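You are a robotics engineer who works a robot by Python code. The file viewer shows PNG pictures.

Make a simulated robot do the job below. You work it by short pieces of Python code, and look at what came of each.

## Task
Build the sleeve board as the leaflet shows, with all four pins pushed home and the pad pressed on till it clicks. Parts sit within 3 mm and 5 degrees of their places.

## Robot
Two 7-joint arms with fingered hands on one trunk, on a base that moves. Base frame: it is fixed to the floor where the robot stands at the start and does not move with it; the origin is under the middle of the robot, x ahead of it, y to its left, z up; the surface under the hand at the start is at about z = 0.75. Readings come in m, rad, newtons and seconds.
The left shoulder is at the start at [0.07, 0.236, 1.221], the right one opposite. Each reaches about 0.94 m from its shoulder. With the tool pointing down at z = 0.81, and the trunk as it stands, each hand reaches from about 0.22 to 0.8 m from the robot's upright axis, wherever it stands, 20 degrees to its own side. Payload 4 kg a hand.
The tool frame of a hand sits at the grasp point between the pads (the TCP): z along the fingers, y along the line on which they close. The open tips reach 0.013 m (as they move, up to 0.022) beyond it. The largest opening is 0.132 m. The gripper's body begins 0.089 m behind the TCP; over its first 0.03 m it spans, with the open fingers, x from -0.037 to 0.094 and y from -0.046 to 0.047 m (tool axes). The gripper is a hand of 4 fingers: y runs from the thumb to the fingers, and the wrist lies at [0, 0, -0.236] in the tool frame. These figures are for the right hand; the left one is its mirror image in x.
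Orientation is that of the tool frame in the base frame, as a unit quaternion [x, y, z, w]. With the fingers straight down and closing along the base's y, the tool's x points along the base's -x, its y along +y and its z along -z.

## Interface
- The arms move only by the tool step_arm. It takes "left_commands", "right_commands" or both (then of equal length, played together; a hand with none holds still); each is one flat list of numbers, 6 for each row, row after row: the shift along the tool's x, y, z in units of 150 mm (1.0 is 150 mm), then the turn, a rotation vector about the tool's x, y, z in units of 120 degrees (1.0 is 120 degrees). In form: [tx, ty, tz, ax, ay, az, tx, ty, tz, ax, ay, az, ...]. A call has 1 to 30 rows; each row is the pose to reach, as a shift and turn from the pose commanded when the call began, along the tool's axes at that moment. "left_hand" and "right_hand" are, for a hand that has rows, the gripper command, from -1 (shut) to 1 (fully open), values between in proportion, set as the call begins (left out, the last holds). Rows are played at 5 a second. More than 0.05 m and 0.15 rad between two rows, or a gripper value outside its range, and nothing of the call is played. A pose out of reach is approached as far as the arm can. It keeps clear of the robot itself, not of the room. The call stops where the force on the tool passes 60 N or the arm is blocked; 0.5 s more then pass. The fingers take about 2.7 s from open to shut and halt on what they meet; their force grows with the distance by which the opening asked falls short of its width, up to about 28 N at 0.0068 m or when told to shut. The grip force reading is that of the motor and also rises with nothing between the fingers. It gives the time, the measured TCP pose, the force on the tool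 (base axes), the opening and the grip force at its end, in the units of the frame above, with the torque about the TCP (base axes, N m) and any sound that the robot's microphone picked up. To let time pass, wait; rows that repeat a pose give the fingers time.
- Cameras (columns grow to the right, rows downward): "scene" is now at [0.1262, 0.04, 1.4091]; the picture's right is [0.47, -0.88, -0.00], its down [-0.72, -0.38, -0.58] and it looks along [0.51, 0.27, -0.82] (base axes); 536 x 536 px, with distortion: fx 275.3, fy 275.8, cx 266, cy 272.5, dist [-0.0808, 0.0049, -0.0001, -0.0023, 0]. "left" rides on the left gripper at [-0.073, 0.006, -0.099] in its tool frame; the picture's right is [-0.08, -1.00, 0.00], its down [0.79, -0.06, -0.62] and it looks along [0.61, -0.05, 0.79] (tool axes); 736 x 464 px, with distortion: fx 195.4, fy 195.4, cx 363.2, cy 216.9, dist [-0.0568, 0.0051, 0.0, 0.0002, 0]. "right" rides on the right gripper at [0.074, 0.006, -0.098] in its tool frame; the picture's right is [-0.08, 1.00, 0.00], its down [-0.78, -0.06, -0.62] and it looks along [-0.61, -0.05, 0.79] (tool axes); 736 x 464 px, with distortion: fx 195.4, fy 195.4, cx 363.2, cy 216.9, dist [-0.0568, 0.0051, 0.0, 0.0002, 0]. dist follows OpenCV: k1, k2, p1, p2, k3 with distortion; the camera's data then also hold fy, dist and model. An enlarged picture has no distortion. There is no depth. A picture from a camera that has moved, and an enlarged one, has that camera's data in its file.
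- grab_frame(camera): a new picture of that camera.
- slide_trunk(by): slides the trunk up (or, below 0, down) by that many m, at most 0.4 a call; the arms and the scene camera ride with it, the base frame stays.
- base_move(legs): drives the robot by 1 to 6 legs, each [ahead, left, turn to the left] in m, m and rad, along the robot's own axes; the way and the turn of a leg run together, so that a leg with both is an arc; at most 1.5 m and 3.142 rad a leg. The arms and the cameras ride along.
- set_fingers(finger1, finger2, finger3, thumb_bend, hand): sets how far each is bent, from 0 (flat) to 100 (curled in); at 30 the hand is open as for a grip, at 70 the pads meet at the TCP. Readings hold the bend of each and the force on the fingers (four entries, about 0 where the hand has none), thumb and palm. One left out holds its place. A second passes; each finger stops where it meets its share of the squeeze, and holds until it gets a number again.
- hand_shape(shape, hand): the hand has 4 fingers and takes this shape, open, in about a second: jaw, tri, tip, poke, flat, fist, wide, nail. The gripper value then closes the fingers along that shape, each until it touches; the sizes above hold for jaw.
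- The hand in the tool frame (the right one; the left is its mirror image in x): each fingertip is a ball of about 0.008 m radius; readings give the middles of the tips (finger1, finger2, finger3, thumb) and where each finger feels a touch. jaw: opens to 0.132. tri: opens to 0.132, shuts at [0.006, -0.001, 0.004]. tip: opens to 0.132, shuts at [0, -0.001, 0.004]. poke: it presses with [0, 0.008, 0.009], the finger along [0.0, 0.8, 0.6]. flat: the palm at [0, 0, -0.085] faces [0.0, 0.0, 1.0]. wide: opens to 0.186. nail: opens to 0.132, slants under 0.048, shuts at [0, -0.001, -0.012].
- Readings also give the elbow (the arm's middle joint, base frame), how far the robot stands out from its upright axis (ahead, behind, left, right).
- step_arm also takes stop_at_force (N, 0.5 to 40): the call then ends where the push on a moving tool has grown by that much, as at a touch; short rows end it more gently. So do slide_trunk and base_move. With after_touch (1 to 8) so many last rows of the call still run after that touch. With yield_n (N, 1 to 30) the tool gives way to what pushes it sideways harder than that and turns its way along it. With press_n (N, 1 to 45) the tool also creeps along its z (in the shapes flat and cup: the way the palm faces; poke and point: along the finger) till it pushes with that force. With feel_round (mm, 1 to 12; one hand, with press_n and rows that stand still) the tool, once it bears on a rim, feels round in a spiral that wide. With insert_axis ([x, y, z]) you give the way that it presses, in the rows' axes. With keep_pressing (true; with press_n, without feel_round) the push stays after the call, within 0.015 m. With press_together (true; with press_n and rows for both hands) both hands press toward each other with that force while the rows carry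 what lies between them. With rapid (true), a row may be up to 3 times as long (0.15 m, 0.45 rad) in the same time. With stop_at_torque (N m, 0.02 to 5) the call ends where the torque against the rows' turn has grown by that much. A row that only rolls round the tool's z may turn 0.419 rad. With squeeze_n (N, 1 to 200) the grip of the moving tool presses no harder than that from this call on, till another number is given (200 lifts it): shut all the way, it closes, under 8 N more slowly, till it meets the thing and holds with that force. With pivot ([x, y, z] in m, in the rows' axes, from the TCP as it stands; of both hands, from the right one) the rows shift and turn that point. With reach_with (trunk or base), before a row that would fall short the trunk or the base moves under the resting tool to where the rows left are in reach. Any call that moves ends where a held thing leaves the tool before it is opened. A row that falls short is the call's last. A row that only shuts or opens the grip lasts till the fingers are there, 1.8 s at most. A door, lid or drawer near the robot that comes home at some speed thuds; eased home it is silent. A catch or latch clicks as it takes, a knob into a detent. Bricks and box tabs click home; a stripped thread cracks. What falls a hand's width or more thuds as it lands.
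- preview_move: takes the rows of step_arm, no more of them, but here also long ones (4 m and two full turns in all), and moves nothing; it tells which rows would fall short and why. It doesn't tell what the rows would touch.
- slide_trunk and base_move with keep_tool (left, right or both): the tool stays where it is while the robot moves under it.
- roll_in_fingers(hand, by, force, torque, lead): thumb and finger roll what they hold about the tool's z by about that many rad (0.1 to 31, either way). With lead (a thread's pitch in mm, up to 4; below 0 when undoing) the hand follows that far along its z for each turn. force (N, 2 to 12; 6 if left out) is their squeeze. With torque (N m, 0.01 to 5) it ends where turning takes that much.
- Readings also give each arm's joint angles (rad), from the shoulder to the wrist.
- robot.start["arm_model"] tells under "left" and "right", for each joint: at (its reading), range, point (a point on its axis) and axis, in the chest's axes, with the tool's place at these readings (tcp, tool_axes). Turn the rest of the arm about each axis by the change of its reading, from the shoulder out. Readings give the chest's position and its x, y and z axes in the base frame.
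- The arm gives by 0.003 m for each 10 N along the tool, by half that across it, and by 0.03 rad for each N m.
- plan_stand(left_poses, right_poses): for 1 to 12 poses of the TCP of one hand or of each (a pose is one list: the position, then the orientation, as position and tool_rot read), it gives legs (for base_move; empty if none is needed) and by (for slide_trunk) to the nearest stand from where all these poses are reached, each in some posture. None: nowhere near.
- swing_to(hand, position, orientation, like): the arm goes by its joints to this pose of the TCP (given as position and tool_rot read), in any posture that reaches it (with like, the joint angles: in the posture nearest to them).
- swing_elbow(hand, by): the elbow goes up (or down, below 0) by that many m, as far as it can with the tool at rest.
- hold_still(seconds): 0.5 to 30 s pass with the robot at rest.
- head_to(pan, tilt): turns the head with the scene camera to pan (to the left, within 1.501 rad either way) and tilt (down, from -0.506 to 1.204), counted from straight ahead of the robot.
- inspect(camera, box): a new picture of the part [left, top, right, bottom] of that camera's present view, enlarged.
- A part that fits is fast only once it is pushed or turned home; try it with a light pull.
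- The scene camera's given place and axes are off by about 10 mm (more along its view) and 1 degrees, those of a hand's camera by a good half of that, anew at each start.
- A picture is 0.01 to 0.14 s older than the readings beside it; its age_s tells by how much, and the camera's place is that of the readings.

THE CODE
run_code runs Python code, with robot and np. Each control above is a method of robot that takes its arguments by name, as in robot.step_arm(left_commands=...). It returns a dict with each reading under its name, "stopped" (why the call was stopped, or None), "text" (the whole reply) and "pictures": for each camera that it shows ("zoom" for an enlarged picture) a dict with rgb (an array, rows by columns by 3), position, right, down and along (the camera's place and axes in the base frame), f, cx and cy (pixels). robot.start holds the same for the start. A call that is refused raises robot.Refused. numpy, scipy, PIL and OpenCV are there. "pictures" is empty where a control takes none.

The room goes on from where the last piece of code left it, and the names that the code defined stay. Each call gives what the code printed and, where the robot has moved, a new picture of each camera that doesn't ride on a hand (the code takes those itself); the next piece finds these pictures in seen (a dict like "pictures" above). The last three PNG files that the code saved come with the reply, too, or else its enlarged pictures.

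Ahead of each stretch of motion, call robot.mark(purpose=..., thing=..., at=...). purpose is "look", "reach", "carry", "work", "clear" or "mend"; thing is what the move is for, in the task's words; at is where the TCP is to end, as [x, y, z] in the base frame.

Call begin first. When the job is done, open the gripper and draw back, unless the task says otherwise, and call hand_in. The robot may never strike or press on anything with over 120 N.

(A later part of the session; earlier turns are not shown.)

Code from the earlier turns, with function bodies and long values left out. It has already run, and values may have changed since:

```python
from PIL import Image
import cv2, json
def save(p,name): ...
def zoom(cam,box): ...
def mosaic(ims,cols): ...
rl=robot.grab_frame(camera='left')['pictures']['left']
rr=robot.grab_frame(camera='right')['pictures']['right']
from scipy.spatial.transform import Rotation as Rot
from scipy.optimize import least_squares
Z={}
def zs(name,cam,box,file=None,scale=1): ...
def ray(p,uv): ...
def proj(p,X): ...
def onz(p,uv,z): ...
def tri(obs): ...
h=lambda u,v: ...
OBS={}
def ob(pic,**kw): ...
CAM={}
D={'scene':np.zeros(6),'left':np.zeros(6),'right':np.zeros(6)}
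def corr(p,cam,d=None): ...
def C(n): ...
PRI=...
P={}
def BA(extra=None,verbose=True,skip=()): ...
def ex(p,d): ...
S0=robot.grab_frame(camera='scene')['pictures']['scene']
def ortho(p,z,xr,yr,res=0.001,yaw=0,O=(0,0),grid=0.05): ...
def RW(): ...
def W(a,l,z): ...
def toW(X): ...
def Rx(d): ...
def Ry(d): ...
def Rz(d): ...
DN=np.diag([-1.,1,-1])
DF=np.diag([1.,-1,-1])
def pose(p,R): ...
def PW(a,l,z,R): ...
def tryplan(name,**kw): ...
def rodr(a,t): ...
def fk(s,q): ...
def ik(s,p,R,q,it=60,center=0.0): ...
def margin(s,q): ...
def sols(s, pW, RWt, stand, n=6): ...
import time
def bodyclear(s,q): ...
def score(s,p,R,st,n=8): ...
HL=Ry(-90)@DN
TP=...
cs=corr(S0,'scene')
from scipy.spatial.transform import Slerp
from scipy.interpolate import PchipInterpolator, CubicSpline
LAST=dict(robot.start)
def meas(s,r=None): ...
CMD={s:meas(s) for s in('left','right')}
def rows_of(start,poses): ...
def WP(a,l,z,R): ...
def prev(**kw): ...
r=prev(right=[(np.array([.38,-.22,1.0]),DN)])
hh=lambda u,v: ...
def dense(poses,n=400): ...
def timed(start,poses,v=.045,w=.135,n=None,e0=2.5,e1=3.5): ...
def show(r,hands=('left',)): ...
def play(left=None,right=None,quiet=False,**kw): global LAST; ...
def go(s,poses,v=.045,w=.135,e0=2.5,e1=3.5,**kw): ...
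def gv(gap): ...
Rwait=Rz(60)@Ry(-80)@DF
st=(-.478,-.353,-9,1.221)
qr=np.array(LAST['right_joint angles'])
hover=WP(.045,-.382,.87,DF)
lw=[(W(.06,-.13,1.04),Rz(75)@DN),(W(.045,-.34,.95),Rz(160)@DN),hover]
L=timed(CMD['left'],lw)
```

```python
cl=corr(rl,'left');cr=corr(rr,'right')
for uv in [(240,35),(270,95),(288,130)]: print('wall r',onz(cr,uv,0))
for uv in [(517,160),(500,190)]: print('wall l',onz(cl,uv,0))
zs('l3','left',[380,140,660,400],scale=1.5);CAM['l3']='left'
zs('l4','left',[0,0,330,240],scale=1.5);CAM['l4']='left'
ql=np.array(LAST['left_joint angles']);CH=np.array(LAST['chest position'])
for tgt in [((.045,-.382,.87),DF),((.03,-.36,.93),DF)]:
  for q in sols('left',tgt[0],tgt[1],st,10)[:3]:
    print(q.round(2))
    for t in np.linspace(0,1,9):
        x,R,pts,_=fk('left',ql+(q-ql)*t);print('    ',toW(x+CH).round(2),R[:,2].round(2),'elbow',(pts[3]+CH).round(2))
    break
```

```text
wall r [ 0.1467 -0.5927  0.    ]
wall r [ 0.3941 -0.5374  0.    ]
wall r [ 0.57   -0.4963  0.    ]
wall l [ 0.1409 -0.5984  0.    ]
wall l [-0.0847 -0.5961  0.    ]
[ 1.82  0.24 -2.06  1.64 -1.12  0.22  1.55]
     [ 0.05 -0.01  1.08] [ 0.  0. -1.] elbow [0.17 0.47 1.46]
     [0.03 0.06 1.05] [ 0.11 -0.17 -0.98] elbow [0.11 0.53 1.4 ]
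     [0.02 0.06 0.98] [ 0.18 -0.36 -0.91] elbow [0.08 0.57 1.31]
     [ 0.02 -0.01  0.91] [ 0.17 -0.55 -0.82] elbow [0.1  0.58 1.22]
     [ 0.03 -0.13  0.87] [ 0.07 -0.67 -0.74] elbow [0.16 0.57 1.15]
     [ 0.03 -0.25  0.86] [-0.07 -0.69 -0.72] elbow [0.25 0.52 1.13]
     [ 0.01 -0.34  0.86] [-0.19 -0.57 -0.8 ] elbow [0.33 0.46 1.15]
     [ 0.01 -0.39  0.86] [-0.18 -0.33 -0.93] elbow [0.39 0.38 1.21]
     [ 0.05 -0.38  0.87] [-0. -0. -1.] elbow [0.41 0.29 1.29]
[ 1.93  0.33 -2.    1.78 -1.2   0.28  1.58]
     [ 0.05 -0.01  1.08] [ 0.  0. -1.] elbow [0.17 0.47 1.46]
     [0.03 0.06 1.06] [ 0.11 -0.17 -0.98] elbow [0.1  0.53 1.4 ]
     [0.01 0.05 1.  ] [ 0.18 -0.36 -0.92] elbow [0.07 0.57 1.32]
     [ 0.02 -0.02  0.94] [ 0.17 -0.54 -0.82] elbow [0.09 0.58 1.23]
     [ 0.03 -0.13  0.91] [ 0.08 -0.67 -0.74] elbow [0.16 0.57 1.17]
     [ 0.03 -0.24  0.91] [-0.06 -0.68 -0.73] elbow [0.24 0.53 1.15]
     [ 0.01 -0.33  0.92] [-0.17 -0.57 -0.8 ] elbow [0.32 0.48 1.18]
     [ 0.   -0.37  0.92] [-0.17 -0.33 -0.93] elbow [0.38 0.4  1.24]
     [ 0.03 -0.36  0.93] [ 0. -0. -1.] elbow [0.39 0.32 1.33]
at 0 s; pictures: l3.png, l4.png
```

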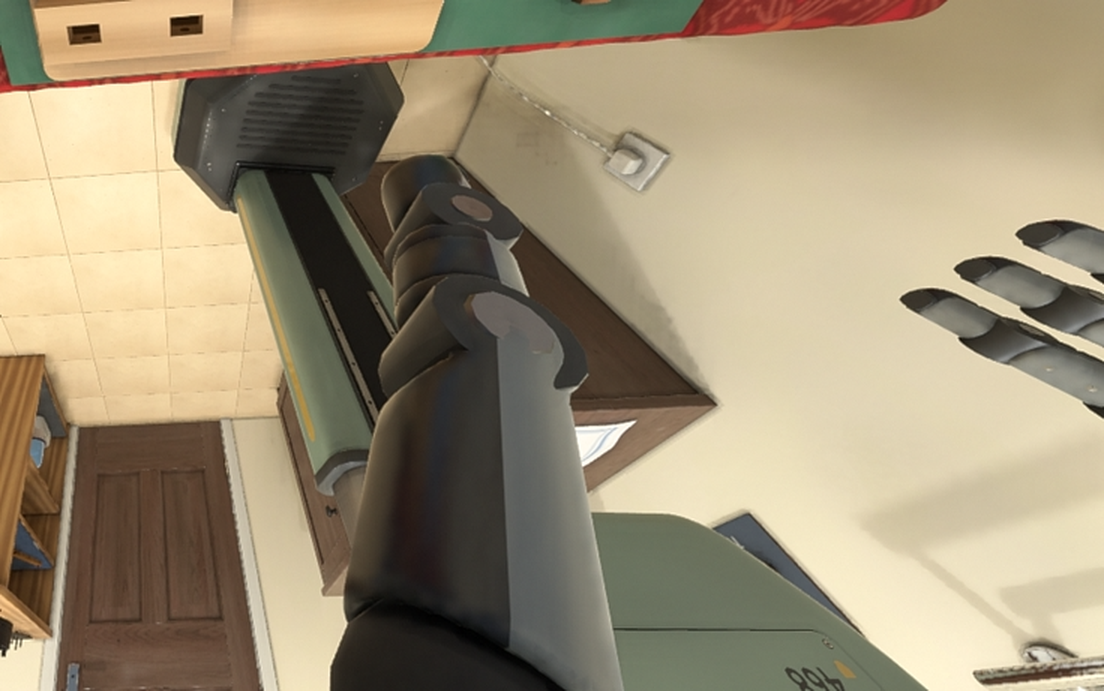

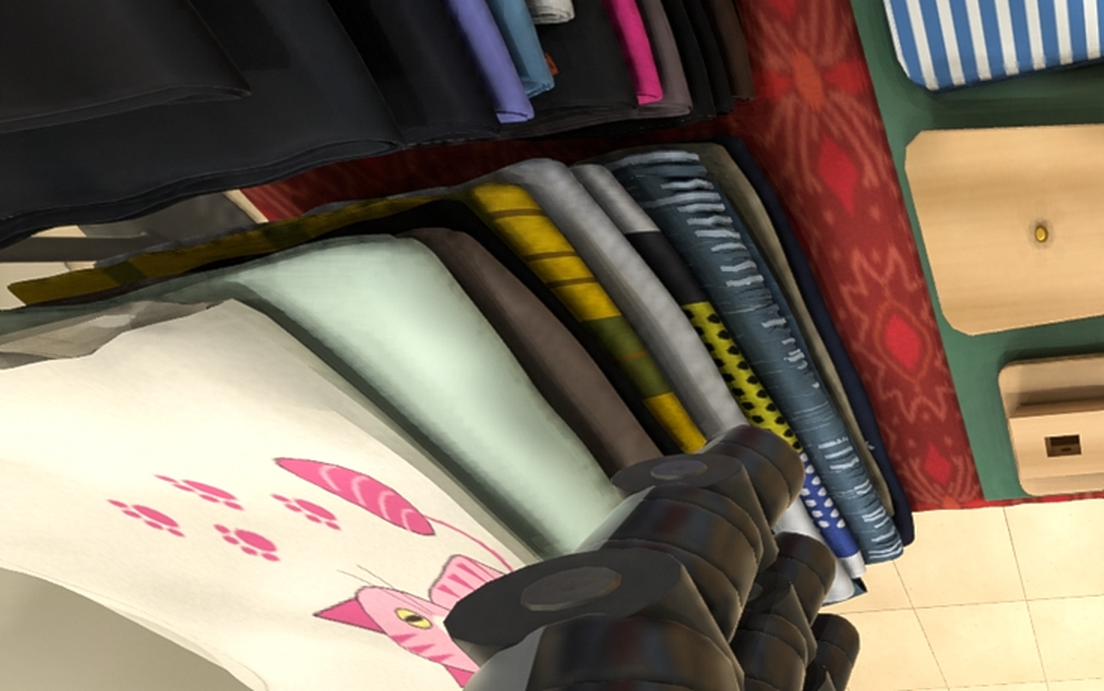

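```python
c=onz(C('l3'),hh(455,158),0);print('cab foot',c)
o_,d_=ray(C('l3'),hh(717,404));print('cab top',o_+d_*(c[1]-o_[1])/d_[1])
zs('s5','scene',[0,70,220,290],scale=1.5);CAM['s5']='scene'
for z in (.95,1.0,1.05,1.1):
    print(z,[toW(onz(C('l4'),hh(*uv),z)).round(2) for uv in [(277,461),(235,300),(420,240),(395,145),(250,93)]])
```

```text
cab foot [-0.1542 -0.6299  0.    ]
cab top [-0.1464 -0.6299  0.794 ]
0.95 [array([0.06, 0.39, 0.95]), array([0.12, 0.34, 0.95]), array([0.13, 0.25, 0.95]), array([0.16, 0.23, 0.95]), array([0.17, 0.26, 0.95])]
1.0 [array([0.08, 0.3 , 1.  ]), array([0.12, 0.26, 1.  ]), array([0.13, 0.19, 1.  ]), array([0.15, 0.18, 1.  ]), array([0.16, 0.2 , 1.  ])]
1.05 [array([0.09, 0.21, 1.05]), array([0.12, 0.18, 1.05]), array([0.12, 0.13, 1.05]), array([0.14, 0.12, 1.05]), array([0.15, 0.14, 1.05])]
1.1 [array([0.1 , 0.13, 1.1 ]), array([0.12, 0.11, 1.1 ]), array([0.12, 0.08, 1.1 ]), array([0.13, 0.07, 1.1 ]), array([0.13, 0.08, 1.1 ])]
at 0 s; pictures: s5.png
```

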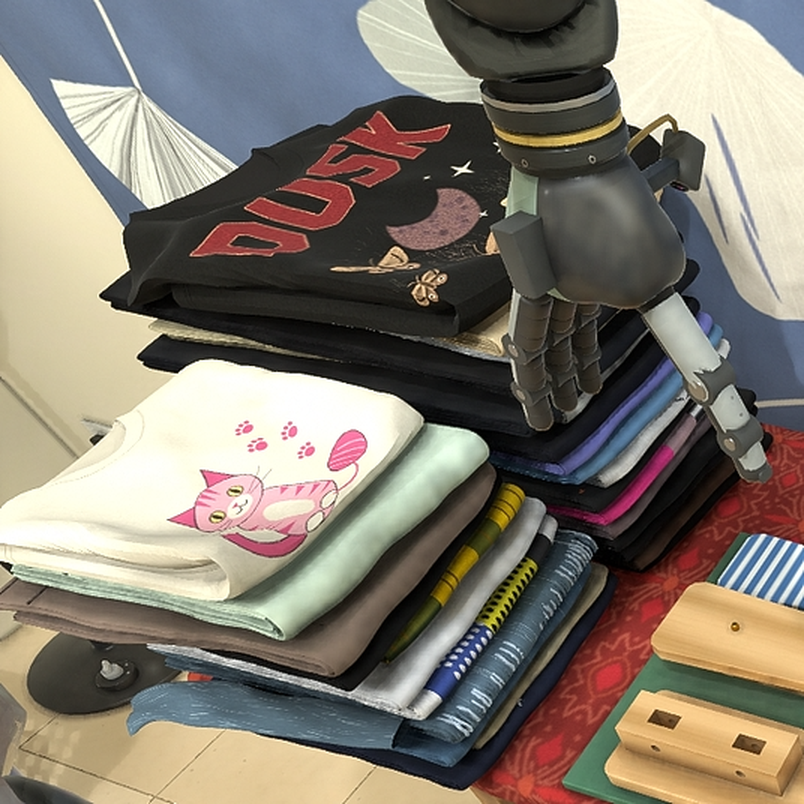

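```python
print('ball',toW(tri([(C('s5'),hh(346,449)),(C('l4'),hh(350,495))])[0]),'corner',toW(tri([(C('s5'),hh(423,420)),(C('l4'),hh(235,300))])[0]))
Rwait=Rz(55)@Ry(-80)@DF
o=sols('right',(-.15,-.60,.93),Rwait,st,14)
o=[q for q in o if margin('right',q)>.2];o.sort(key=lambda q:-fk('right',q)[2][3][1]);q=o[0]
print(q.round(2))
for t in np.linspace(0,1,7):
    x,R,pts,_=fk('right',qr+(q-qr)*t);print('    ',toW(x+CH).round(2),R[:,2].round(2),'cam',toW(x+CH+R@[.094,0,-.1]).round(2),'elbow',(pts[3]+CH).round(2),(pts[5]+CH).round(2))
qwait=q
def swing(s,pr,like):
    global LAST
    r=robot.swing_to(hand=s,position=[float(x) for x in pr[0]],orientation=[float(x) for x in Rot.from_matrix(pr[1]).as_quat()],like=[float(x) for x in like])
    LAST=r;CMD[s]=pr;show(r,(s,))
    if r['stopped']: CMD[s]=meas(s)
    return r
def mark(purpose,thing,p): robot.mark(purpose=purpose,thing=thing,at=[float(x) for x in p])
```

```text
ball [0.0576 0.3107 0.9874] corner [0.1219 0.2945 0.9761]
[-0.6   0.63  0.47  2.23 -1.05  0.42  2.11]
     [-0.09 -0.48  1.04] [ 0. -0. -1.] cam [-0.18 -0.46  1.14] elbow [ 0.37 -0.35  1.36] [ 0.4  -0.06  1.27]
     [-0.15 -0.38  1.02] [-0.29  0.35 -0.89] cam [-0.21 -0.41  1.14] elbow [ 0.4  -0.36  1.23] [ 0.4  -0.06  1.23]
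     [-0.17 -0.33  1.05] [-0.45  0.66 -0.6 ] cam [-0.21 -0.4   1.16] elbow [ 0.37 -0.38  1.11] [ 0.41 -0.08  1.2 ]
     [-0.15 -0.34  1.08] [-0.4   0.88 -0.26] cam [-0.19 -0.43  1.17] elbow [ 0.29 -0.39  1.  ] [ 0.42 -0.14  1.14]
     [-0.11 -0.4   1.06] [-0.15  0.99 -0.04] cam [-0.16 -0.49  1.15] elbow [ 0.18 -0.41  0.94] [ 0.4  -0.22  1.07]
     [-0.11 -0.49  1.  ] [ 0.17  0.98 -0.01] cam [-0.16 -0.58  1.09] elbow [ 0.06 -0.43  0.93] [ 0.35 -0.31  1.  ]
     [-0.15 -0.6   0.93] [ 0.43  0.89 -0.17] cam [-0.19 -0.67  1.04] elbow [-0.06 -0.45  0.98] [ 0.27 -0.4   0.97]
at 0 s; pictures: none, as the robot has not moved
```

```python
pw=WP(-.15,-.60,.93,Rwait)
mark('clear','room over the posts and pins for the left hand',pw[0])
r=swing('right',pw,qwait)
print(r['stands out'],r['chest position'])
if not r['stopped']:
    hv=WP(.045,-.382,.92,DF)
    q=sols('left',(.045,-.382,.92),DF,st,12);q=[x for x in q if x[2]<-1.5 and x[6]>0][0];print(q)
    mark('reach','first post',hv[0])
    r=swing('left',hv,q);print(r['stands out'],r['chest position'])
pl=robot.grab_frame(camera='left')['pictures']['left'];pr_=robot.grab_frame(camera='right')['pictures']['right']
Image.fromarray(mosaic([pl['rgb'],pr_['rgb']],1)).save('c.png')
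```

```text
t 6.8 stopped: None
  right W [-0.1502 -0.6003  0.9298] F(W) [ 0.   0.  -0.2] T [-0.01, 0.02, -0.02] gap 0.1318 ff [0.0, 0.0, 0.1, 0.0, 0.0, 0.0]
    q [-0.62, 0.63, 0.48, 2.239, -1.042, 0.433, 2.105] elbow [-0.0637, -0.4521, 0.9852] err mm [-0.2 -0.3 -0.2] deg [ 0.25 -0.11  0.06]
[0.565, 0.288, 0.55, 0.529] [0.0016, -0.0008, 1.2207]
[ 1.9008  0.2576 -2.0065  1.667  -1.1934  0.2878  1.5506]
t 12.7 stopped: None
  left W [ 0.0454 -0.3815  0.9205] F(W) [-0.7 -0.3  0. ] T [0.0, -0.01, 0.02] gap 0.1319 ff [0.0, 0.1, 0.0, 0.0, 0.0, 0.0]
    q [1.878, 0.278, -1.955, 1.688, -1.243, 0.257, 1.55] elbow [0.4, 0.3042, 1.3101] err mm [0.4 0.5 0.5] deg [ 0.11 -0.01 -0.05]
[0.566, 0.288, 0.373, 0.53] [0.0034, -0.0014, 1.2203]
at 13 s; pictures: scene, c.png
```

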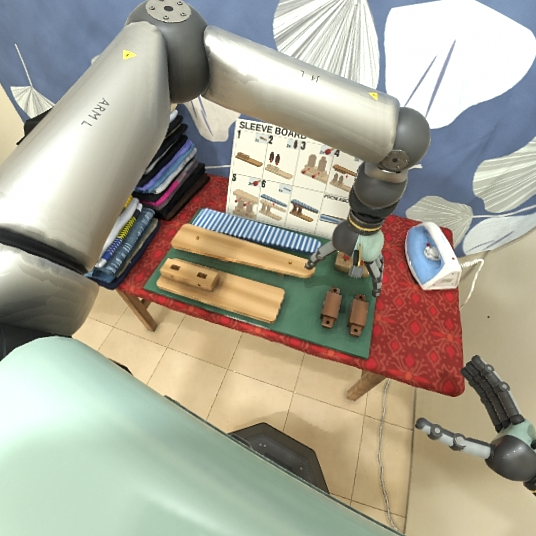

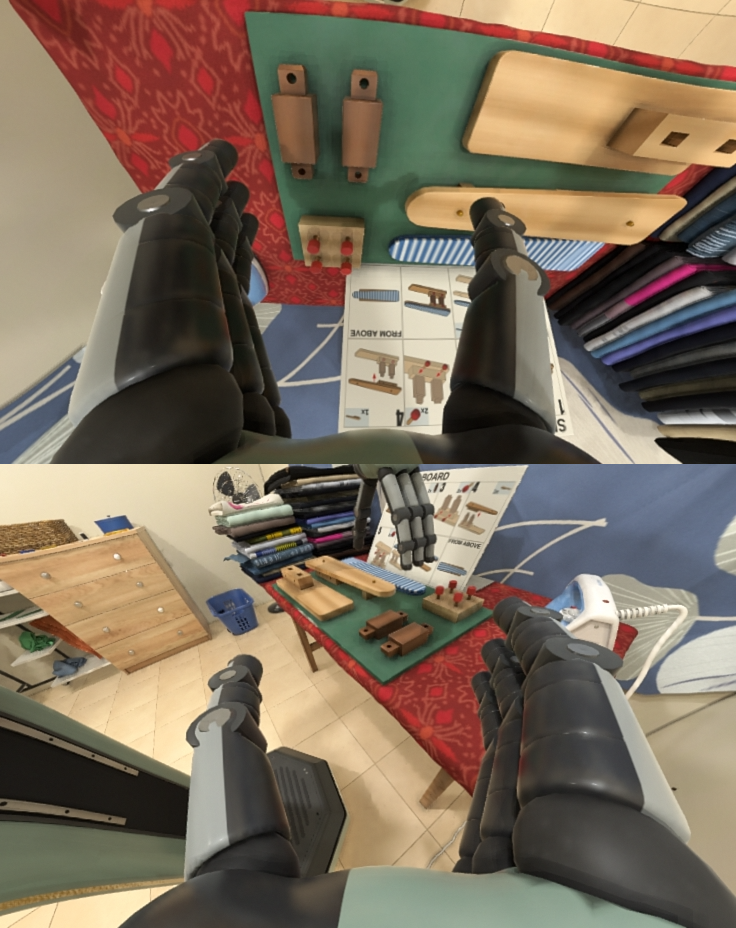

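```python
def zc(name,cam,box,scale=1.5):
    CAM[name]=cam;p=zs(name,cam,box,scale=scale);return p
zc('l5','left',[220,45,440,190]);zc('l6','left',[590,95,736,190]);zc('r4','right',[265,85,395,165])
for n in('l5','l6','r4'):
    print(n,{k:((proj(C(n),X)+.5)*1.5-.5).round().tolist() for k,X in P.items() if (0<proj(C(n),X)).all() and (proj(C(n),X)<[736,461]).all()})
```

```text
l5 {'Af': [710.0, 617.0], 'An': [741.0, 201.0], 'Bn': [416.0, 172.0], 'AtNL': [824.0, 293.0], 'AtNR': [648.0, 276.0], 'AtFL': [785.0, 584.0], 'AtFR': [643.0, 575.0], 'BtNR': [325.0, 250.0], 'Bf': [466.0, 601.0], 'BtFR': [380.0, 556.0]}
l6 {'bNR': [652.0, 137.0], 'bFR': [356.0, 426.0], 'bFL': [1104.0, 486.0], 'm1FR': [990.0, 383.0], 'm2NL': [811.0, 266.0], 'm2NR': [672.0, 253.0], 'm2FR': [571.0, 347.0], 'm2FL': [704.0, 358.0], 'h2': [726.0, 143.0], 'bbNR': [391.0, 116.0], 'bbFR': [154.0, 378.0]}
r4 {'bNL': [144.0, 186.0], 'bNR': [289.0, 283.0], 'bFR': [402.0, 245.0], 'bFL': [246.0, 155.0], 'm1NL': [199.0, 187.0], 'm1NR': [221.0, 201.0], 'm1FR': [256.0, 191.0], 'm1FL': [233.0, 178.0], 'm2NL': [275.0, 237.0], 'm2NR': [302.0, 253.0], 'm2FR': [338.0, 241.0], 'm2FL': [311.0, 224.0], 'h1': [187.0, 243.0], 'h2': [264.0, 298.0], 'bbNR': [319.0, 375.0], 'bbFR': [428.0, 337.0], 'st1': [502.0, 115.0], 'st2': [915.0, 290.0], 'AtNL': [845.0, 632.0], 'AtFL': [1048.0, 540.0]}
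at 13 s; pictures: l5.png, l6.png, r4.png
```

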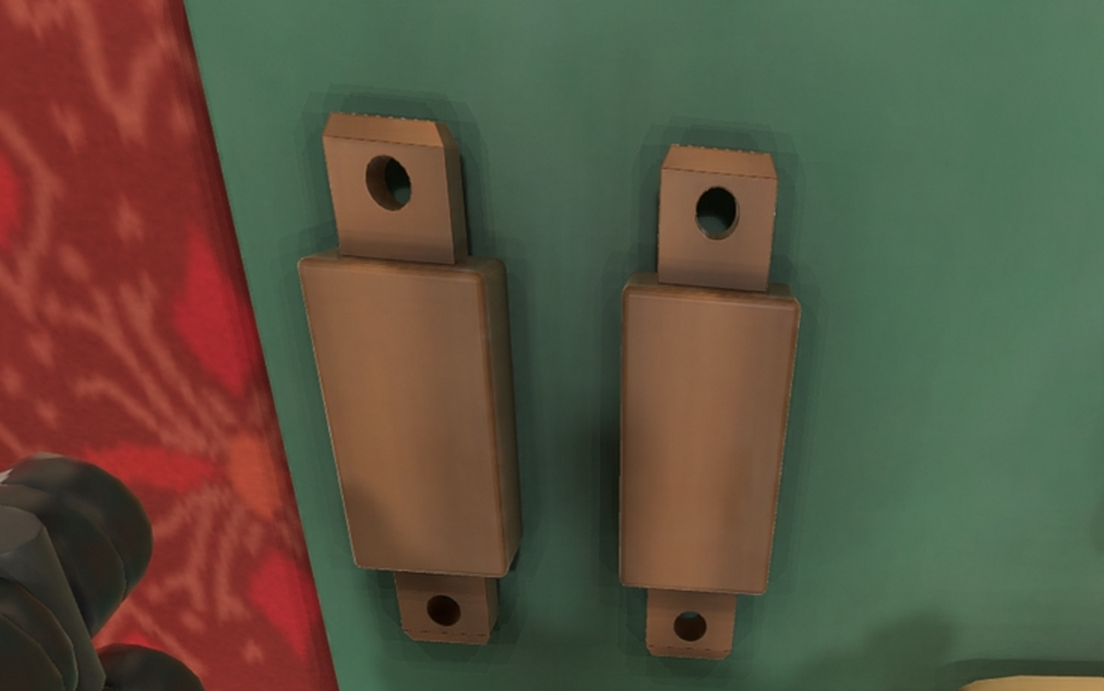

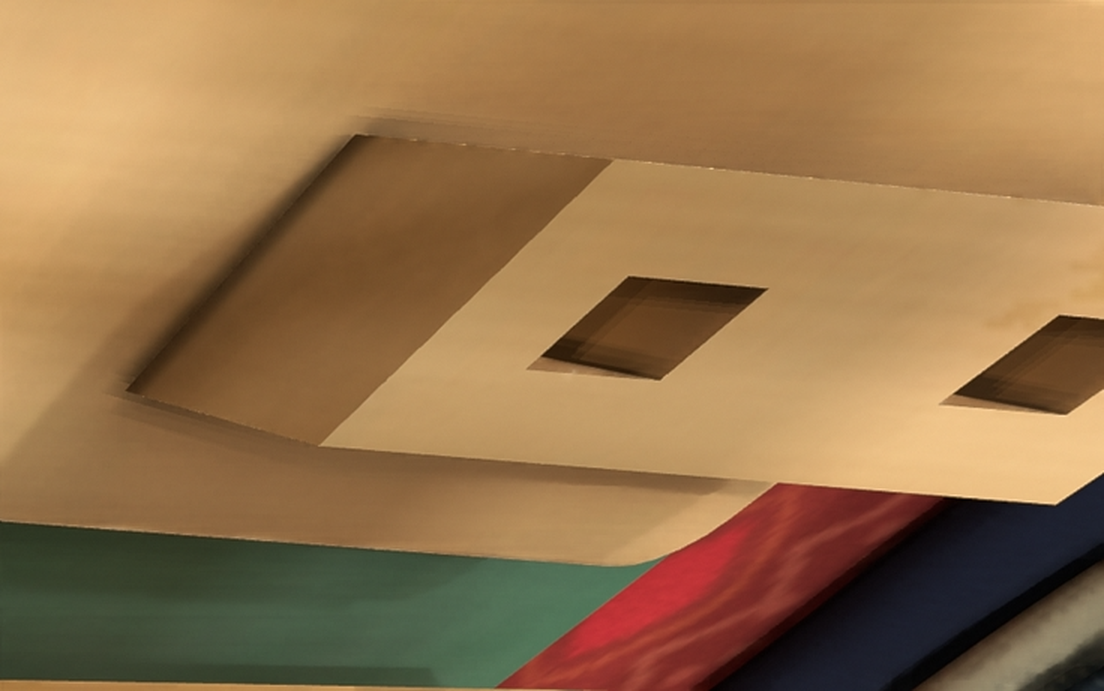

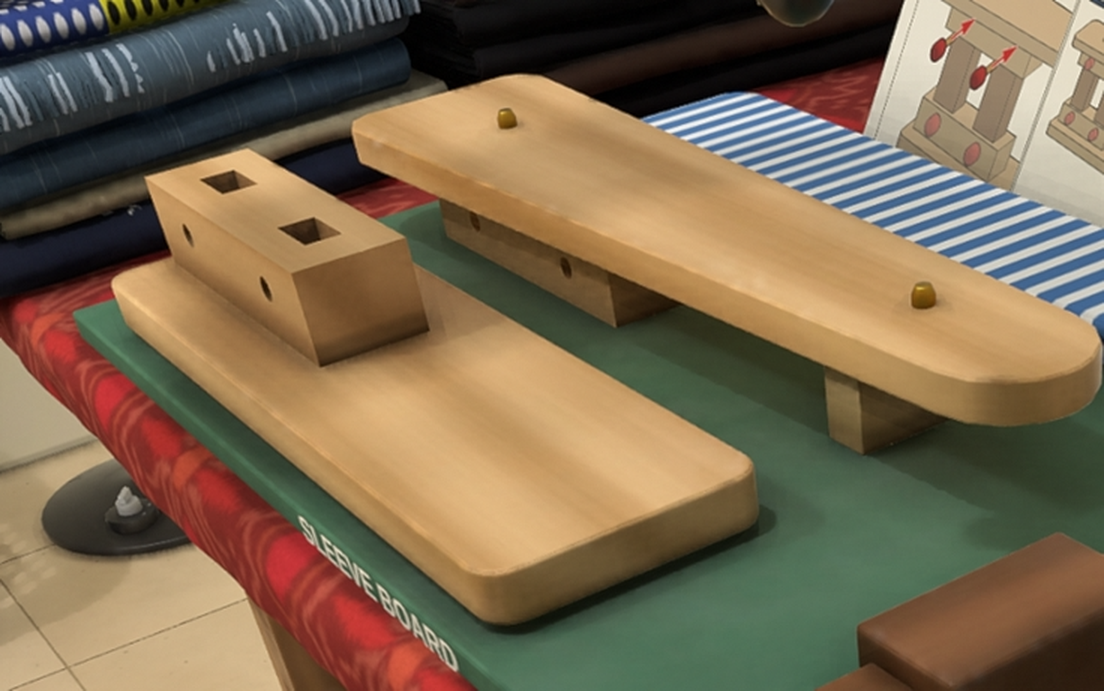

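```python
ob('l5',An=hh(717,212),Af=hh(689,626),Bn=hh(389,183),Bf=hh(443,610))
ob('l6',bNR=hh(613,159),bFR=hh(318,446),bFL=hh(1058,505),m2NR=hh(631,276),m2NL=hh(769,289),m2FL=hh(661,380),m2FR=hh(526,369),m1NR=hh(1061,315),m1FR=hh(939,404),m1FL=hh(1066,414),bbNR=hh(355,134),bbFR=hh(126,390))
ob('r4',bNL=hh(146,177),bNR=hh(291,274),bFR=hh(406,237),bFL=hh(248,148),m1NL=hh(200,179),m1NR=hh(222,194),m1FR=hh(258,183),m1FL=hh(235,169),m2NL=hh(277,228),m2NR=hh(304,245),m2FR=hh(341,233),m2FL=hh(313,216),
   h1=hh(188,235),h2=hh(266,289),bbNR=hh(321,366),bbFR=hh(429,329),st1=hh(506,110),st2=hh(923,285),uh2=hh(566,268),ubNR=hh(617,327))
for k in ['AtNL','AtNR','AtFL','AtFR','BtNR','BtFR','matNR','matFR','kbNL']: OBS.pop(k,None)
zc('l7','left',[275,205,395,280]);zc('r5','right',[350,100,500,200]);zc('s6','scene',[300,262,380,342],scale=2)
```

```text
at 13 s; pictures: l7.png, r5.png, s6.png
```

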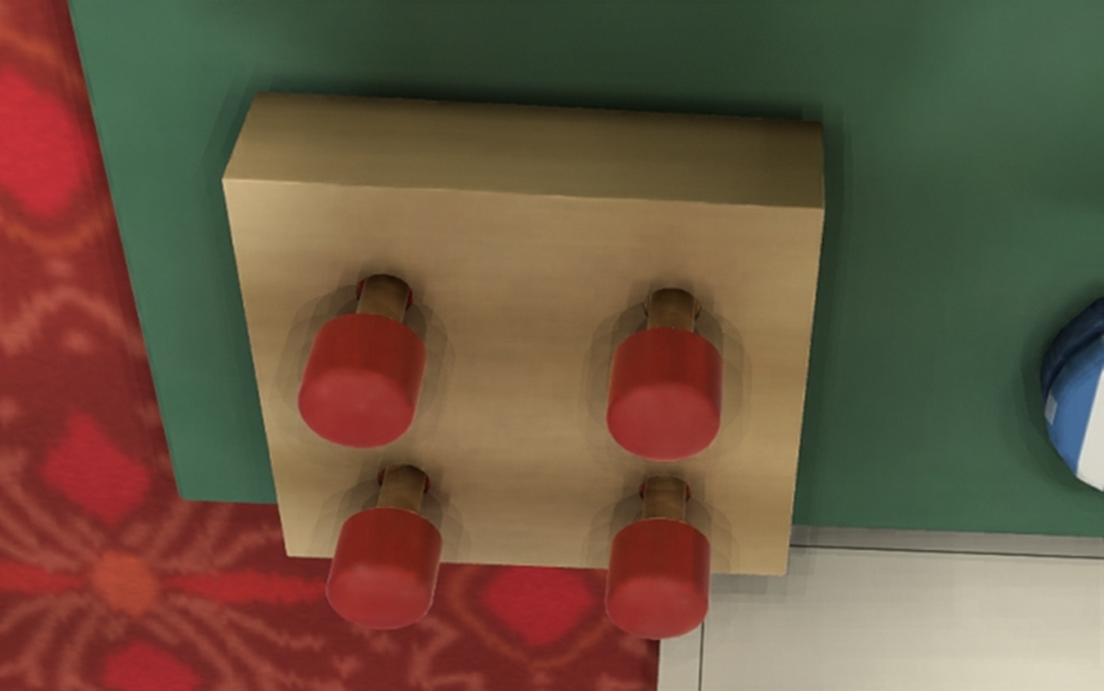

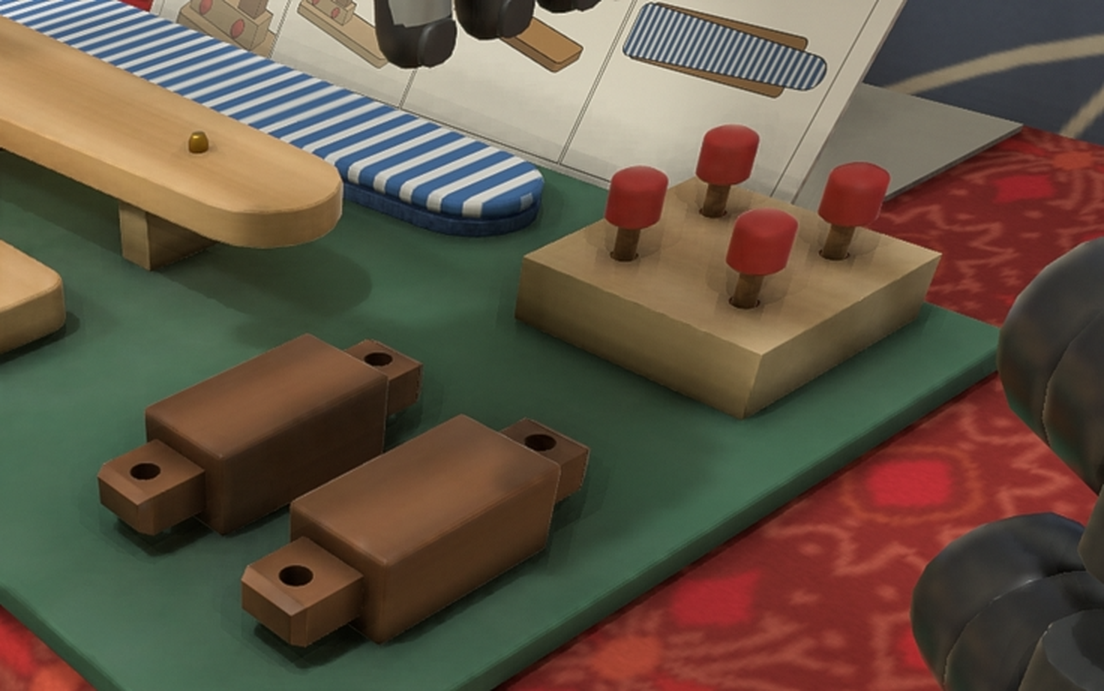

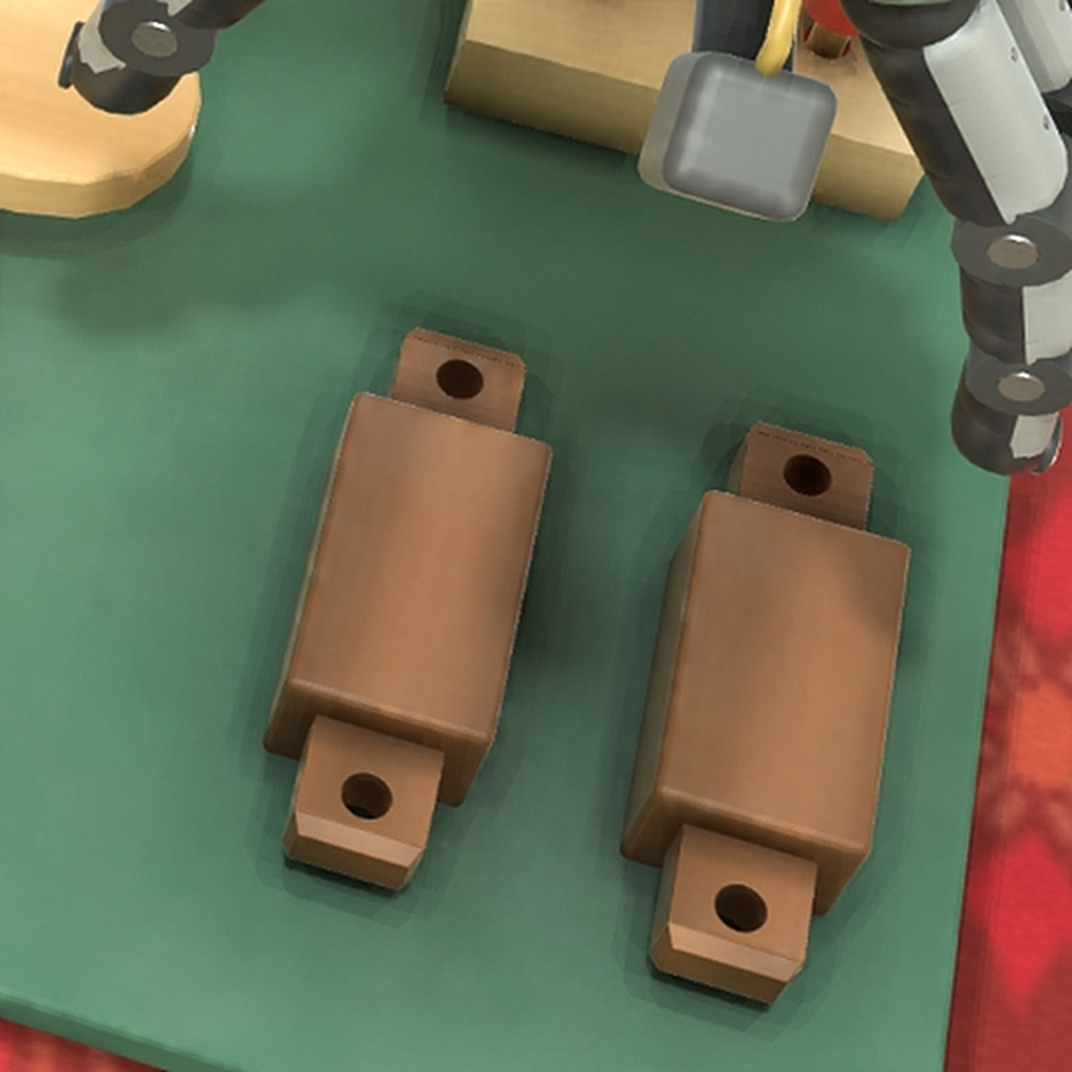

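```python
ob('l7',kNL=hh(824,210),kNR=hh(222,180),kFR=hh(287,556),kFL=hh(786,575),kbNL=hh(822,124),kbNR=hh(257,94),matFR=hh(179,498),pNR=hh(357,407),pNL=hh(663,421),pFR=hh(380,596),pFL=hh(657,606))
ob('r5',An=hh(145,471),Af=hh(378,359),Bn=hh(296,576),Bf=hh(540,442),st2=hh(199,134),kNL=hh(524,256),kNR=hh(760,355),kFR=hh(942,255),kbNL=hh(515,316),kbNR=hh(744,419),pNL=hh(639,176),pFL=hh(732,134),pNR=hh(767,220),pFR=hh(861,173))
ob('s6',An=h(367,795),Af=h(459,379),Bn=h(741,908),Bf=h(807,475),kbNL=h(445,101),kbNR=h(897,220))
ob('s2',matFR=h(886,171))
G={}
def gid(n): return (CAM[n],)+tuple(np.round(Z[n]['position'],4))+tuple(np.round(Z[n]['along'],4))
def C(n): return corr(Z[n],CAM[n],D[CAM[n]]+G.get(gid(n),0))
GP=np.r_[[.0004]*3,[np.radians(.08)]*3]
def BA(extra=None,verbose=True,skip=(),gp=1.0):
    keys=[k for k,o in OBS.items() if len(o)>1 and k not in skip]
    pics=[n for n in Z if any(n in OBS[k] for k in keys)];gs=sorted({gid(n) for n in pics});ng=len(gs);o0=18+6*ng
    x0=np.r_[D['scene'],D['left'],D['right'],np.concatenate([G.get(g,np.zeros(6)) for g in gs]),np.concatenate([tri([(C(n),uv) for n,uv in OBS[k].items()])[0] for k in keys])]
    idx={n:[i for i,k in enumerate(keys) if n in OBS[k]] for n in pics};uvs={n:np.array([OBS[keys[i]][n] for i in idx[n]]) for n in pics}
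    gi={n:gs.index(gid(n)) for n in pics}
    def f(x):
        d={'scene':x[:6],'left':x[6:12],'right':x[12:18]};g=x[18:o0].reshape(-1,6);X=x[o0:].reshape(-1,3)
        r=[d[c]/PRI[c] for c in d]+[(g/(GP*gp)).ravel()]
        for n in pics:
            q=corr(Z[n],CAM[n],d[CAM[n]]+g[gi[n]]);r.append(((proj(q,X[idx[n]])-uvs[n])/0.8).ravel())
        if extra: r.append(np.array(extra(dict(zip(keys,X)),d)))
        return np.concatenate(r)
    s=least_squares(f,x0,loss='soft_l1',f_scale=2,x_scale=0.005,max_nfev=25)
    x=s.x;D['scene'],D['left'],D['right']=x[:6],x[6:12],x[12:18]
    for i,g in enumerate(gs): G[g]=x[18+6*i:24+6*i]
    for i,k in enumerate(keys):
        P[k]=x[o0+3*i:o0+3*i+3]
        if verbose: print(k,(toW(P[k])*1000).round(1),{n:round(float(np.linalg.norm(proj(C(n),P[k])-uv)),1) for n,uv in OBS[k].items()})
    for c in D: print(c,D[c][:3]*1000,np.degrees(D[c][3:]))
    for g in gs: print('  ',g[0],(G[g][:3]*1000).round(1),np.degrees(G[g][3:]).round(2))
t=time.time();BA(ex);print(time.time()-t)
```

```text
bNL [-21.6  71.3 816.2] {'s1': 0.9, 'r2': 0.2, 'l1': 2.1, 'r4': 0.5}
bNR [-21.2 -79.  816.3] {'s1': 0.8, 'r2': 1.1, 'l1': 0.7, 'l6': 0.4, 'r4': 0.4}
bFR [ 22.8 -78.4 816.1] {'s1': 0.3, 'r2': 1.1, 'l1': 0.9, 'l6': 0.3, 'r4': 0.1}
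bFL [ 22.1  71.3 816.5] {'s1': 0.1, 'r2': 0.4, 'l1': 0.8, 'l6': 0.4, 'r4': 0.7}
m1NL [ -6.8  48.4 816.5] {'s1': 0.8, 'r2': 0.4, 'l1': 1.0, 'r4': 0.2}
m1NR [ -7.   23.5 816.5] {'s1': 0.6, 'r2': 0.5, 'l1': 0.2, 'l6': 0.2, 'r4': 0.5}
m1FR [  7.6  23.6 816.4] {'s1': 0.1, 'r2': 1.0, 'l1': 0.4, 'l6': 0.5, 'r4': 0.2}
m1FL [  7.3  48.3 816.5] {'s1': 1.1, 'r2': 0.7, 'l1': 0.4, 'l6': 0.3, 'r4': 0.7}
m2NL [ -6.8 -31.4 816.5] {'s1': 0.6, 'r2': 0.6, 'l1': 0.3, 'l6': 0.6, 'r4': 0.4}
m2NR [ -6.7 -56.7 816.6] {'s1': 0.4, 'r2': 0.3, 'l1': 0.2, 'l6': 0.4, 'r4': 0.6}
m2FR [  7.8 -56.7 816.5] {'s1': 0.2, 'r2': 1.2, 'l1': 0.6, 'l6': 0.6, 'r4': 0.8}
m2FL [  7.6 -31.4 816.6] {'s1': 0.2, 'r2': 0.5, 'l1': 0.2, 'l6': 0.3, 'r4': 0.5}
h1 [-21.8  36.  802.7] {'s1': 0.2, 'r2': 0.3, 'r4': 0.4}
h2 [-21.4 -43.8 802.4] {'s1': 0.2, 'r2': 0.3, 'r4': 0.3}
bbNR [-21.2 -79.  784.7] {'s1': 0.9, 'r2': 0.3, 'l6': 0.6, 'r4': 0.6}
bbFR [ 22.5 -79.  784.9] {'s1': 0.4, 'r2': 3.0, 'l6': 0.5, 'r4': 0.5}
st1 [120.6  31.8 814.6] {'s1': 1.2, 'r2': 3.1, 'l1': 0.3, 'r4': 1.0}
st2 [ 121.9 -248.6  814.4] {'l1': 0.6, 's2': 0.8, 'l2': 0.3, 'r4': 0.1, 'r5': 0.4}
Af [  91.4 -383.9  784.9] {'s2': 0.6, 'l2': 0.4, 'r1': 1.0, 'l5': 0.5, 'r5': 0.5, 's6': 0.9}
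An [  -7.1 -384.2  785. ] {'s2': 0.4, 'l2': 0.3, 'r1': 0.4, 'l5': 0.4, 'r5': 0.6, 's6': 0.3}
Bn [  -6.7 -454.4  784.9] {'s2': 0.4, 'l2': 0.1, 'r1': 0.4, 'l5': 0.3, 'r5': 0.2, 's6': 0.3}
pFL [ 252.6 -393.1  813.2] {'s2': 0.2, 'r1': 0.9, 'l7': 0.3, 'r5': 0.9}
pFR [ 253.8 -443.2  812.7] {'s2': 1.0, 'r1': 1.2, 'l7': 0.2, 'r5': 1.1}
pNL [ 202.1 -393.3  813.6] {'s2': 1.0, 'r1': 1.1, 'l7': 0.2, 'r5': 0.8}
pNR [ 203.1 -443.3  813. ] {'s2': 0.7, 'r1': 1.2, 'l7': 0.4, 'r5': 1.3}
kNL [ 178.5 -368.4  785.7] {'s2': 1.5, 'r1': 0.4, 'l7': 0.4, 'r5': 0.1}
kFL [ 274.6 -368.   788.5] {'s2': 0.1, 'l7': 0.0}
kFR [ 279.6 -468.5  785.1] {'s2': 1.0, 'r1': 1.0, 'l7': 0.5, 'r5': 1.9}
Bf [  91.8 -454.1  784.8] {'l2': 0.5, 'r1': 0.6, 'l5': 0.5, 'r5': 0.2, 's6': 0.3}
kNR [ 178.6 -468.5  786.1] {'l7': 1.0, 'r5': 1.9}
kbNL [ 178.5 -368.6  762.7] {'l7': 0.5, 'r5': 0.2, 's6': 0.9}
kbNR [ 179.5 -468.7  762.1] {'l7': 0.1, 'r5': 0.0, 's6': 0.2}
matFR [ 293.7 -498.4  760.8] {'l7': 0.2, 's2': 0.3}
scene [-1.5326 -4.9002 11.2898] [ 0.4723  0.5946 -0.152 ]
left [-0.3378  2.5951 12.0035] [-0.264   0.4928  0.0268]
right [-3.9188  6.2932 10.0231] [ 0.2459 -0.0085  0.2934]
   left [ 0.  -0.1  0. ] [ 0.01  0.04 -0.04]
   left [-0.   0.1  0. ] [-0.02 -0.03  0.04]
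   right [ 0.2 -0.   0.3] [0.01 0.05 0.02]
   right [-0.2  0.1 -0.3] [-0.   -0.05 -0.01]
   scene [ 0. -0.  0.] [ 0.   -0.02 -0.03]
   scene [-0.  0.  0.] [0.   0.03 0.03]
6.735346555709839
at 13 s; pictures: none, as the robot has not moved
```

```python
def tipsW(s,r=None):
    r=r or LAST;p,R=meas(s,r);return np.array(r[s+'_fingertips'])@R.T+p
def circ(im,q,X,rad,sc,col=(0,255,0)):
    d=X-q['position'];d/=np.linalg.norm(d);a=np.cross(d,[.3,.5,.8]);a/=np.linalg.norm(a);b=np.cross(d,a)
    t=np.linspace(0,2*np.pi,40);uv=(proj(q,X+rad*(np.outer(np.cos(t),a)+np.outer(np.sin(t),b)))+.5)*sc-.5
    cv2.polylines(im,[np.round(uv*8).astype(np.int32)],True,col,1,cv2.LINE_AA,3)
def big(n,sc): return np.array(Image.fromarray(Z[n]['rgb']).resize((int(Z[n]['rgb'].shape[1]*sc),int(Z[n]['rgb'].shape[0]*sc)),Image.LANCZOS))
zc('lt','left',[170,110,550,270]);zc('st','scene',[295,225,395,310],2);zc('rt','right',[340,0,460,115])
for n,sc in(('lt',2),('st',2),('rt',1.5)):
    im=big(n,sc)
    for X in tipsW('left'): circ(im,C(n),X,.008,sc)
    Image.fromarray(im).save(n+'.png')
```

```text
at 13 s; pictures: lt.png, st.png, rt.png
```

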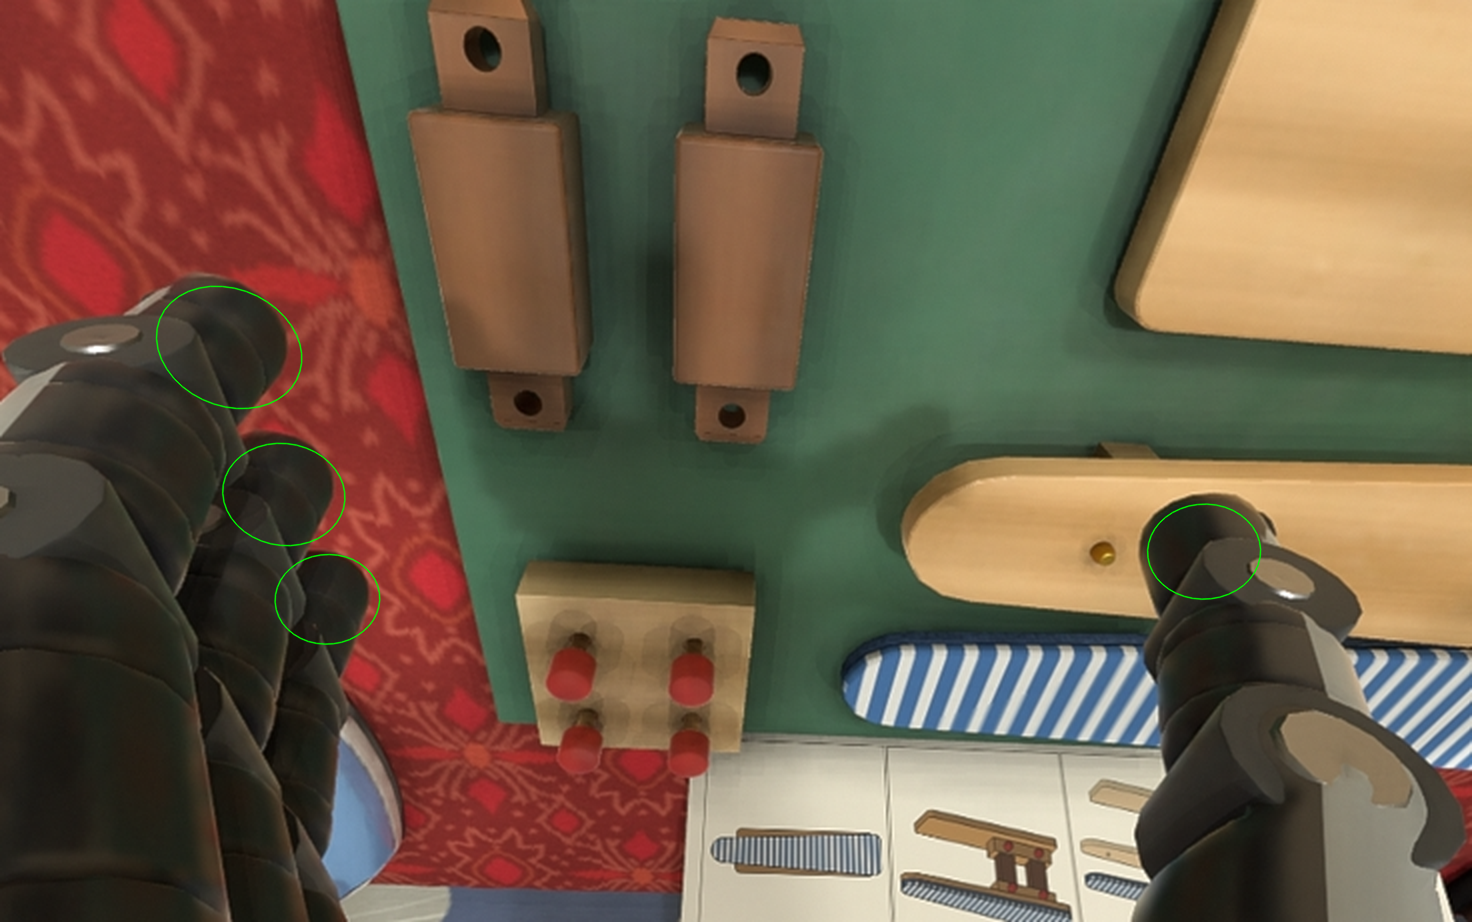

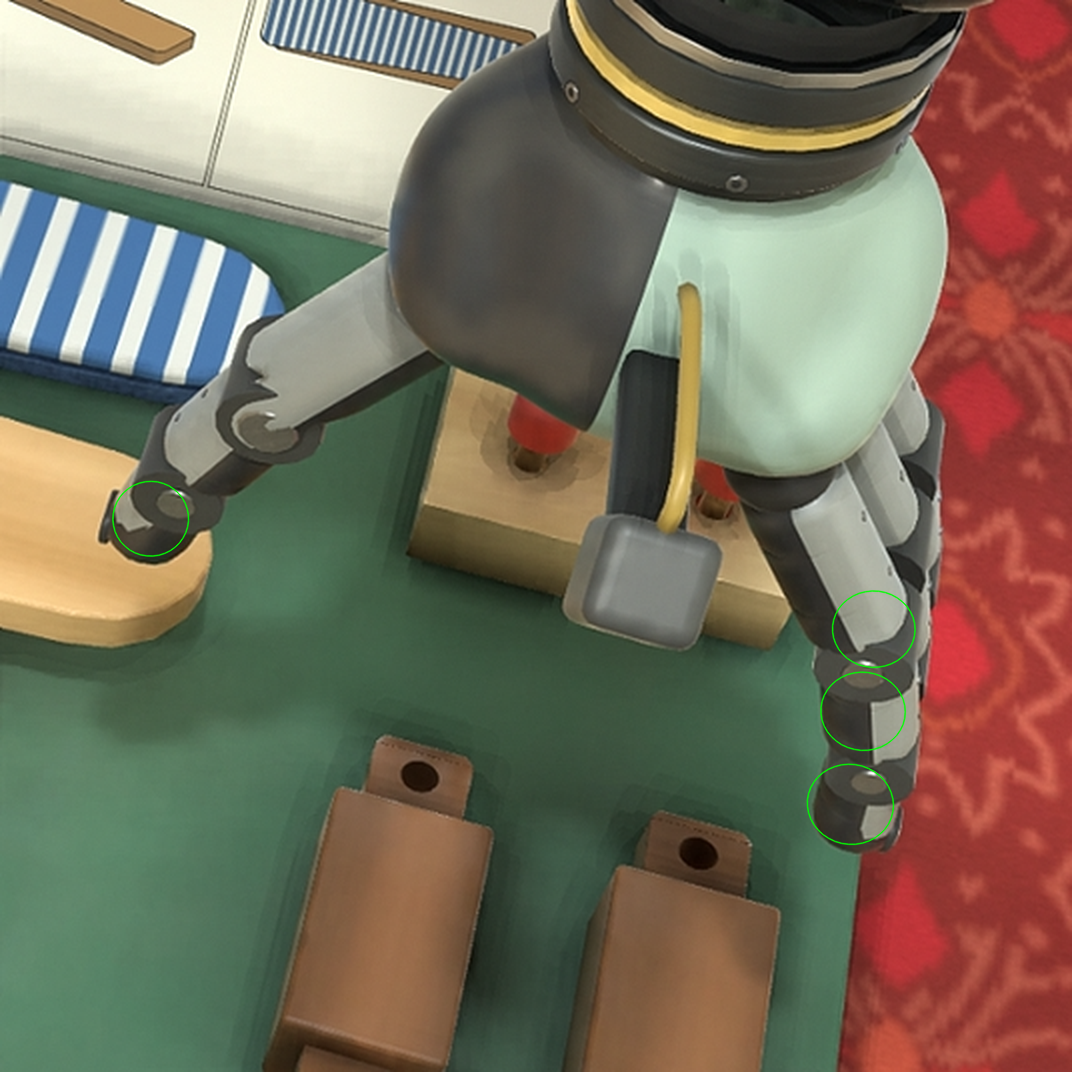

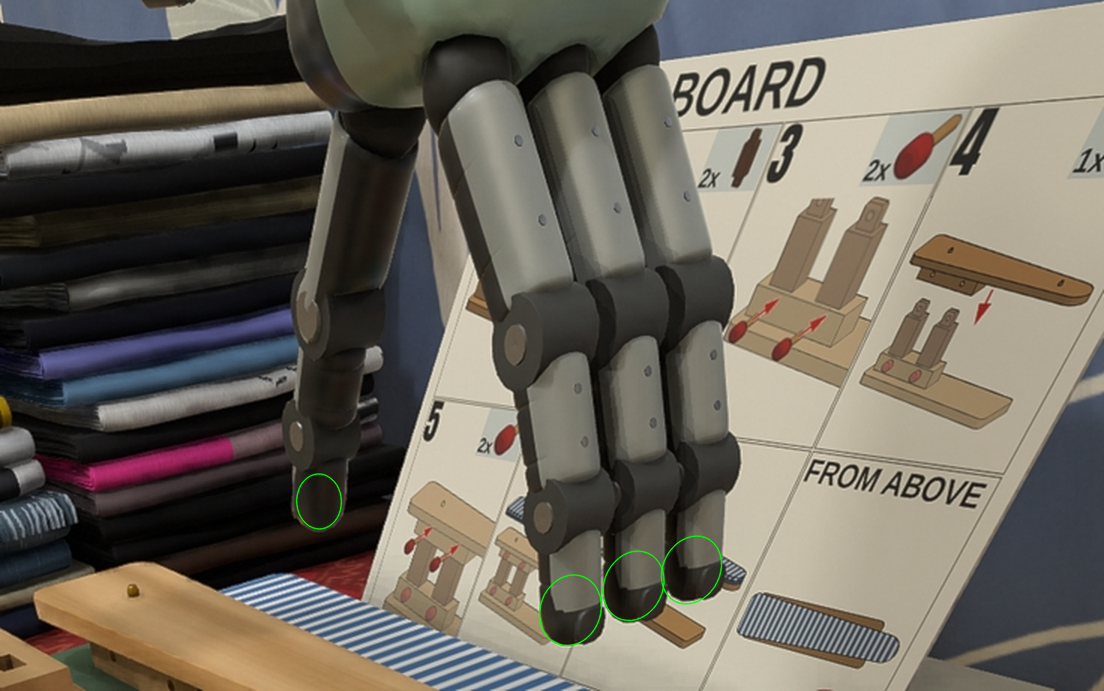

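```python
Om=np.mean([P[k] for k in('m1NL','m1NR','m1FR','m1FL','m2NL','m2NR','m2FR','m2FL')],0)
dl=(P['bNL']+P['bFL']-P['bNR']-P['bFR'])+(P['m1NL']+P['m1FL']+P['m1NR']+P['m1FR']-P['m2NL']-P['m2FL']-P['m2NR']-P['m2FR'])
YAW=np.arctan2(dl[1],dl[0])-np.pi/2;OW=np.array([Om[0],Om[1],0]);print(np.degrees(YAW),Om)
for k in['An','Af','Bn','Bf','h1','h2','st1','st2','pNL','pNR','pFL','pFR']: print(k,toW(P[k]))
cA=toW((P['An']+P['Af'])/2);cB=toW((P['Bn']+P['Bf'])/2)
g=WP(cA[0]-.004,cA[1],.787,DF);mark('reach','first post',g[0])
L=timed(CMD['left'],[WP(cA[0]-.004,cA[1],.85,DF),g],v=.011);print(len(L))
r=play(left=L,left_hand=gv(.053));print(r['left_fingertips'])
zc('t1','left',[250,60,480,300]);zc('t2','right',[340,110,460,200])
```

```text
9.183098540404012 [0.418  0.4197 0.8165]
An [-0.0087 -0.3801  0.785 ]
Af [ 0.0898 -0.3801  0.7849]
Bn [-0.0085 -0.4503  0.7849]
Bf [ 0.09   -0.4503  0.7848]
h1 [-0.022   0.0401  0.8027]
h2 [-0.0219 -0.0397  0.8024]
st1 [0.1203 0.0355 0.8146]
st2 [ 0.1208 -0.245   0.8144]
pNL [ 0.2005 -0.3899  0.8136]
pNR [ 0.2013 -0.4399  0.813 ]
pFL [ 0.251  -0.3899  0.8132]
pFR [ 0.252  -0.4399  0.8127]
16
t 16.1 stopped: None
  left W [ 0.0375 -0.3812  0.7873] F(W) [-0.6  1.3  2. ] T [-0.08, -0.01, 0.04] gap 0.0532 ff [0.3, 0.5, 0.7, 0.0, 0.0, 0.1]
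    q [1.651, 0.22, -2.068, 1.58, -1.087, 0.072, 1.515] elbow [0.4128, 0.2829, 1.23] err mm [ 1.  -1.1  0.3] deg [ 0.    0.   -0.24]
  > left joints allow a turn about the tool's z of: [4.712, -1.571]
[[-0.0232, 0.0338, 0.0053], [0.0004, 0.0335, 0.0049], [0.0232, 0.0341, 0.0051], [-0.0003, -0.036, 0.0043]]
at 16 s; pictures: scene, t1.png, t2.png
```

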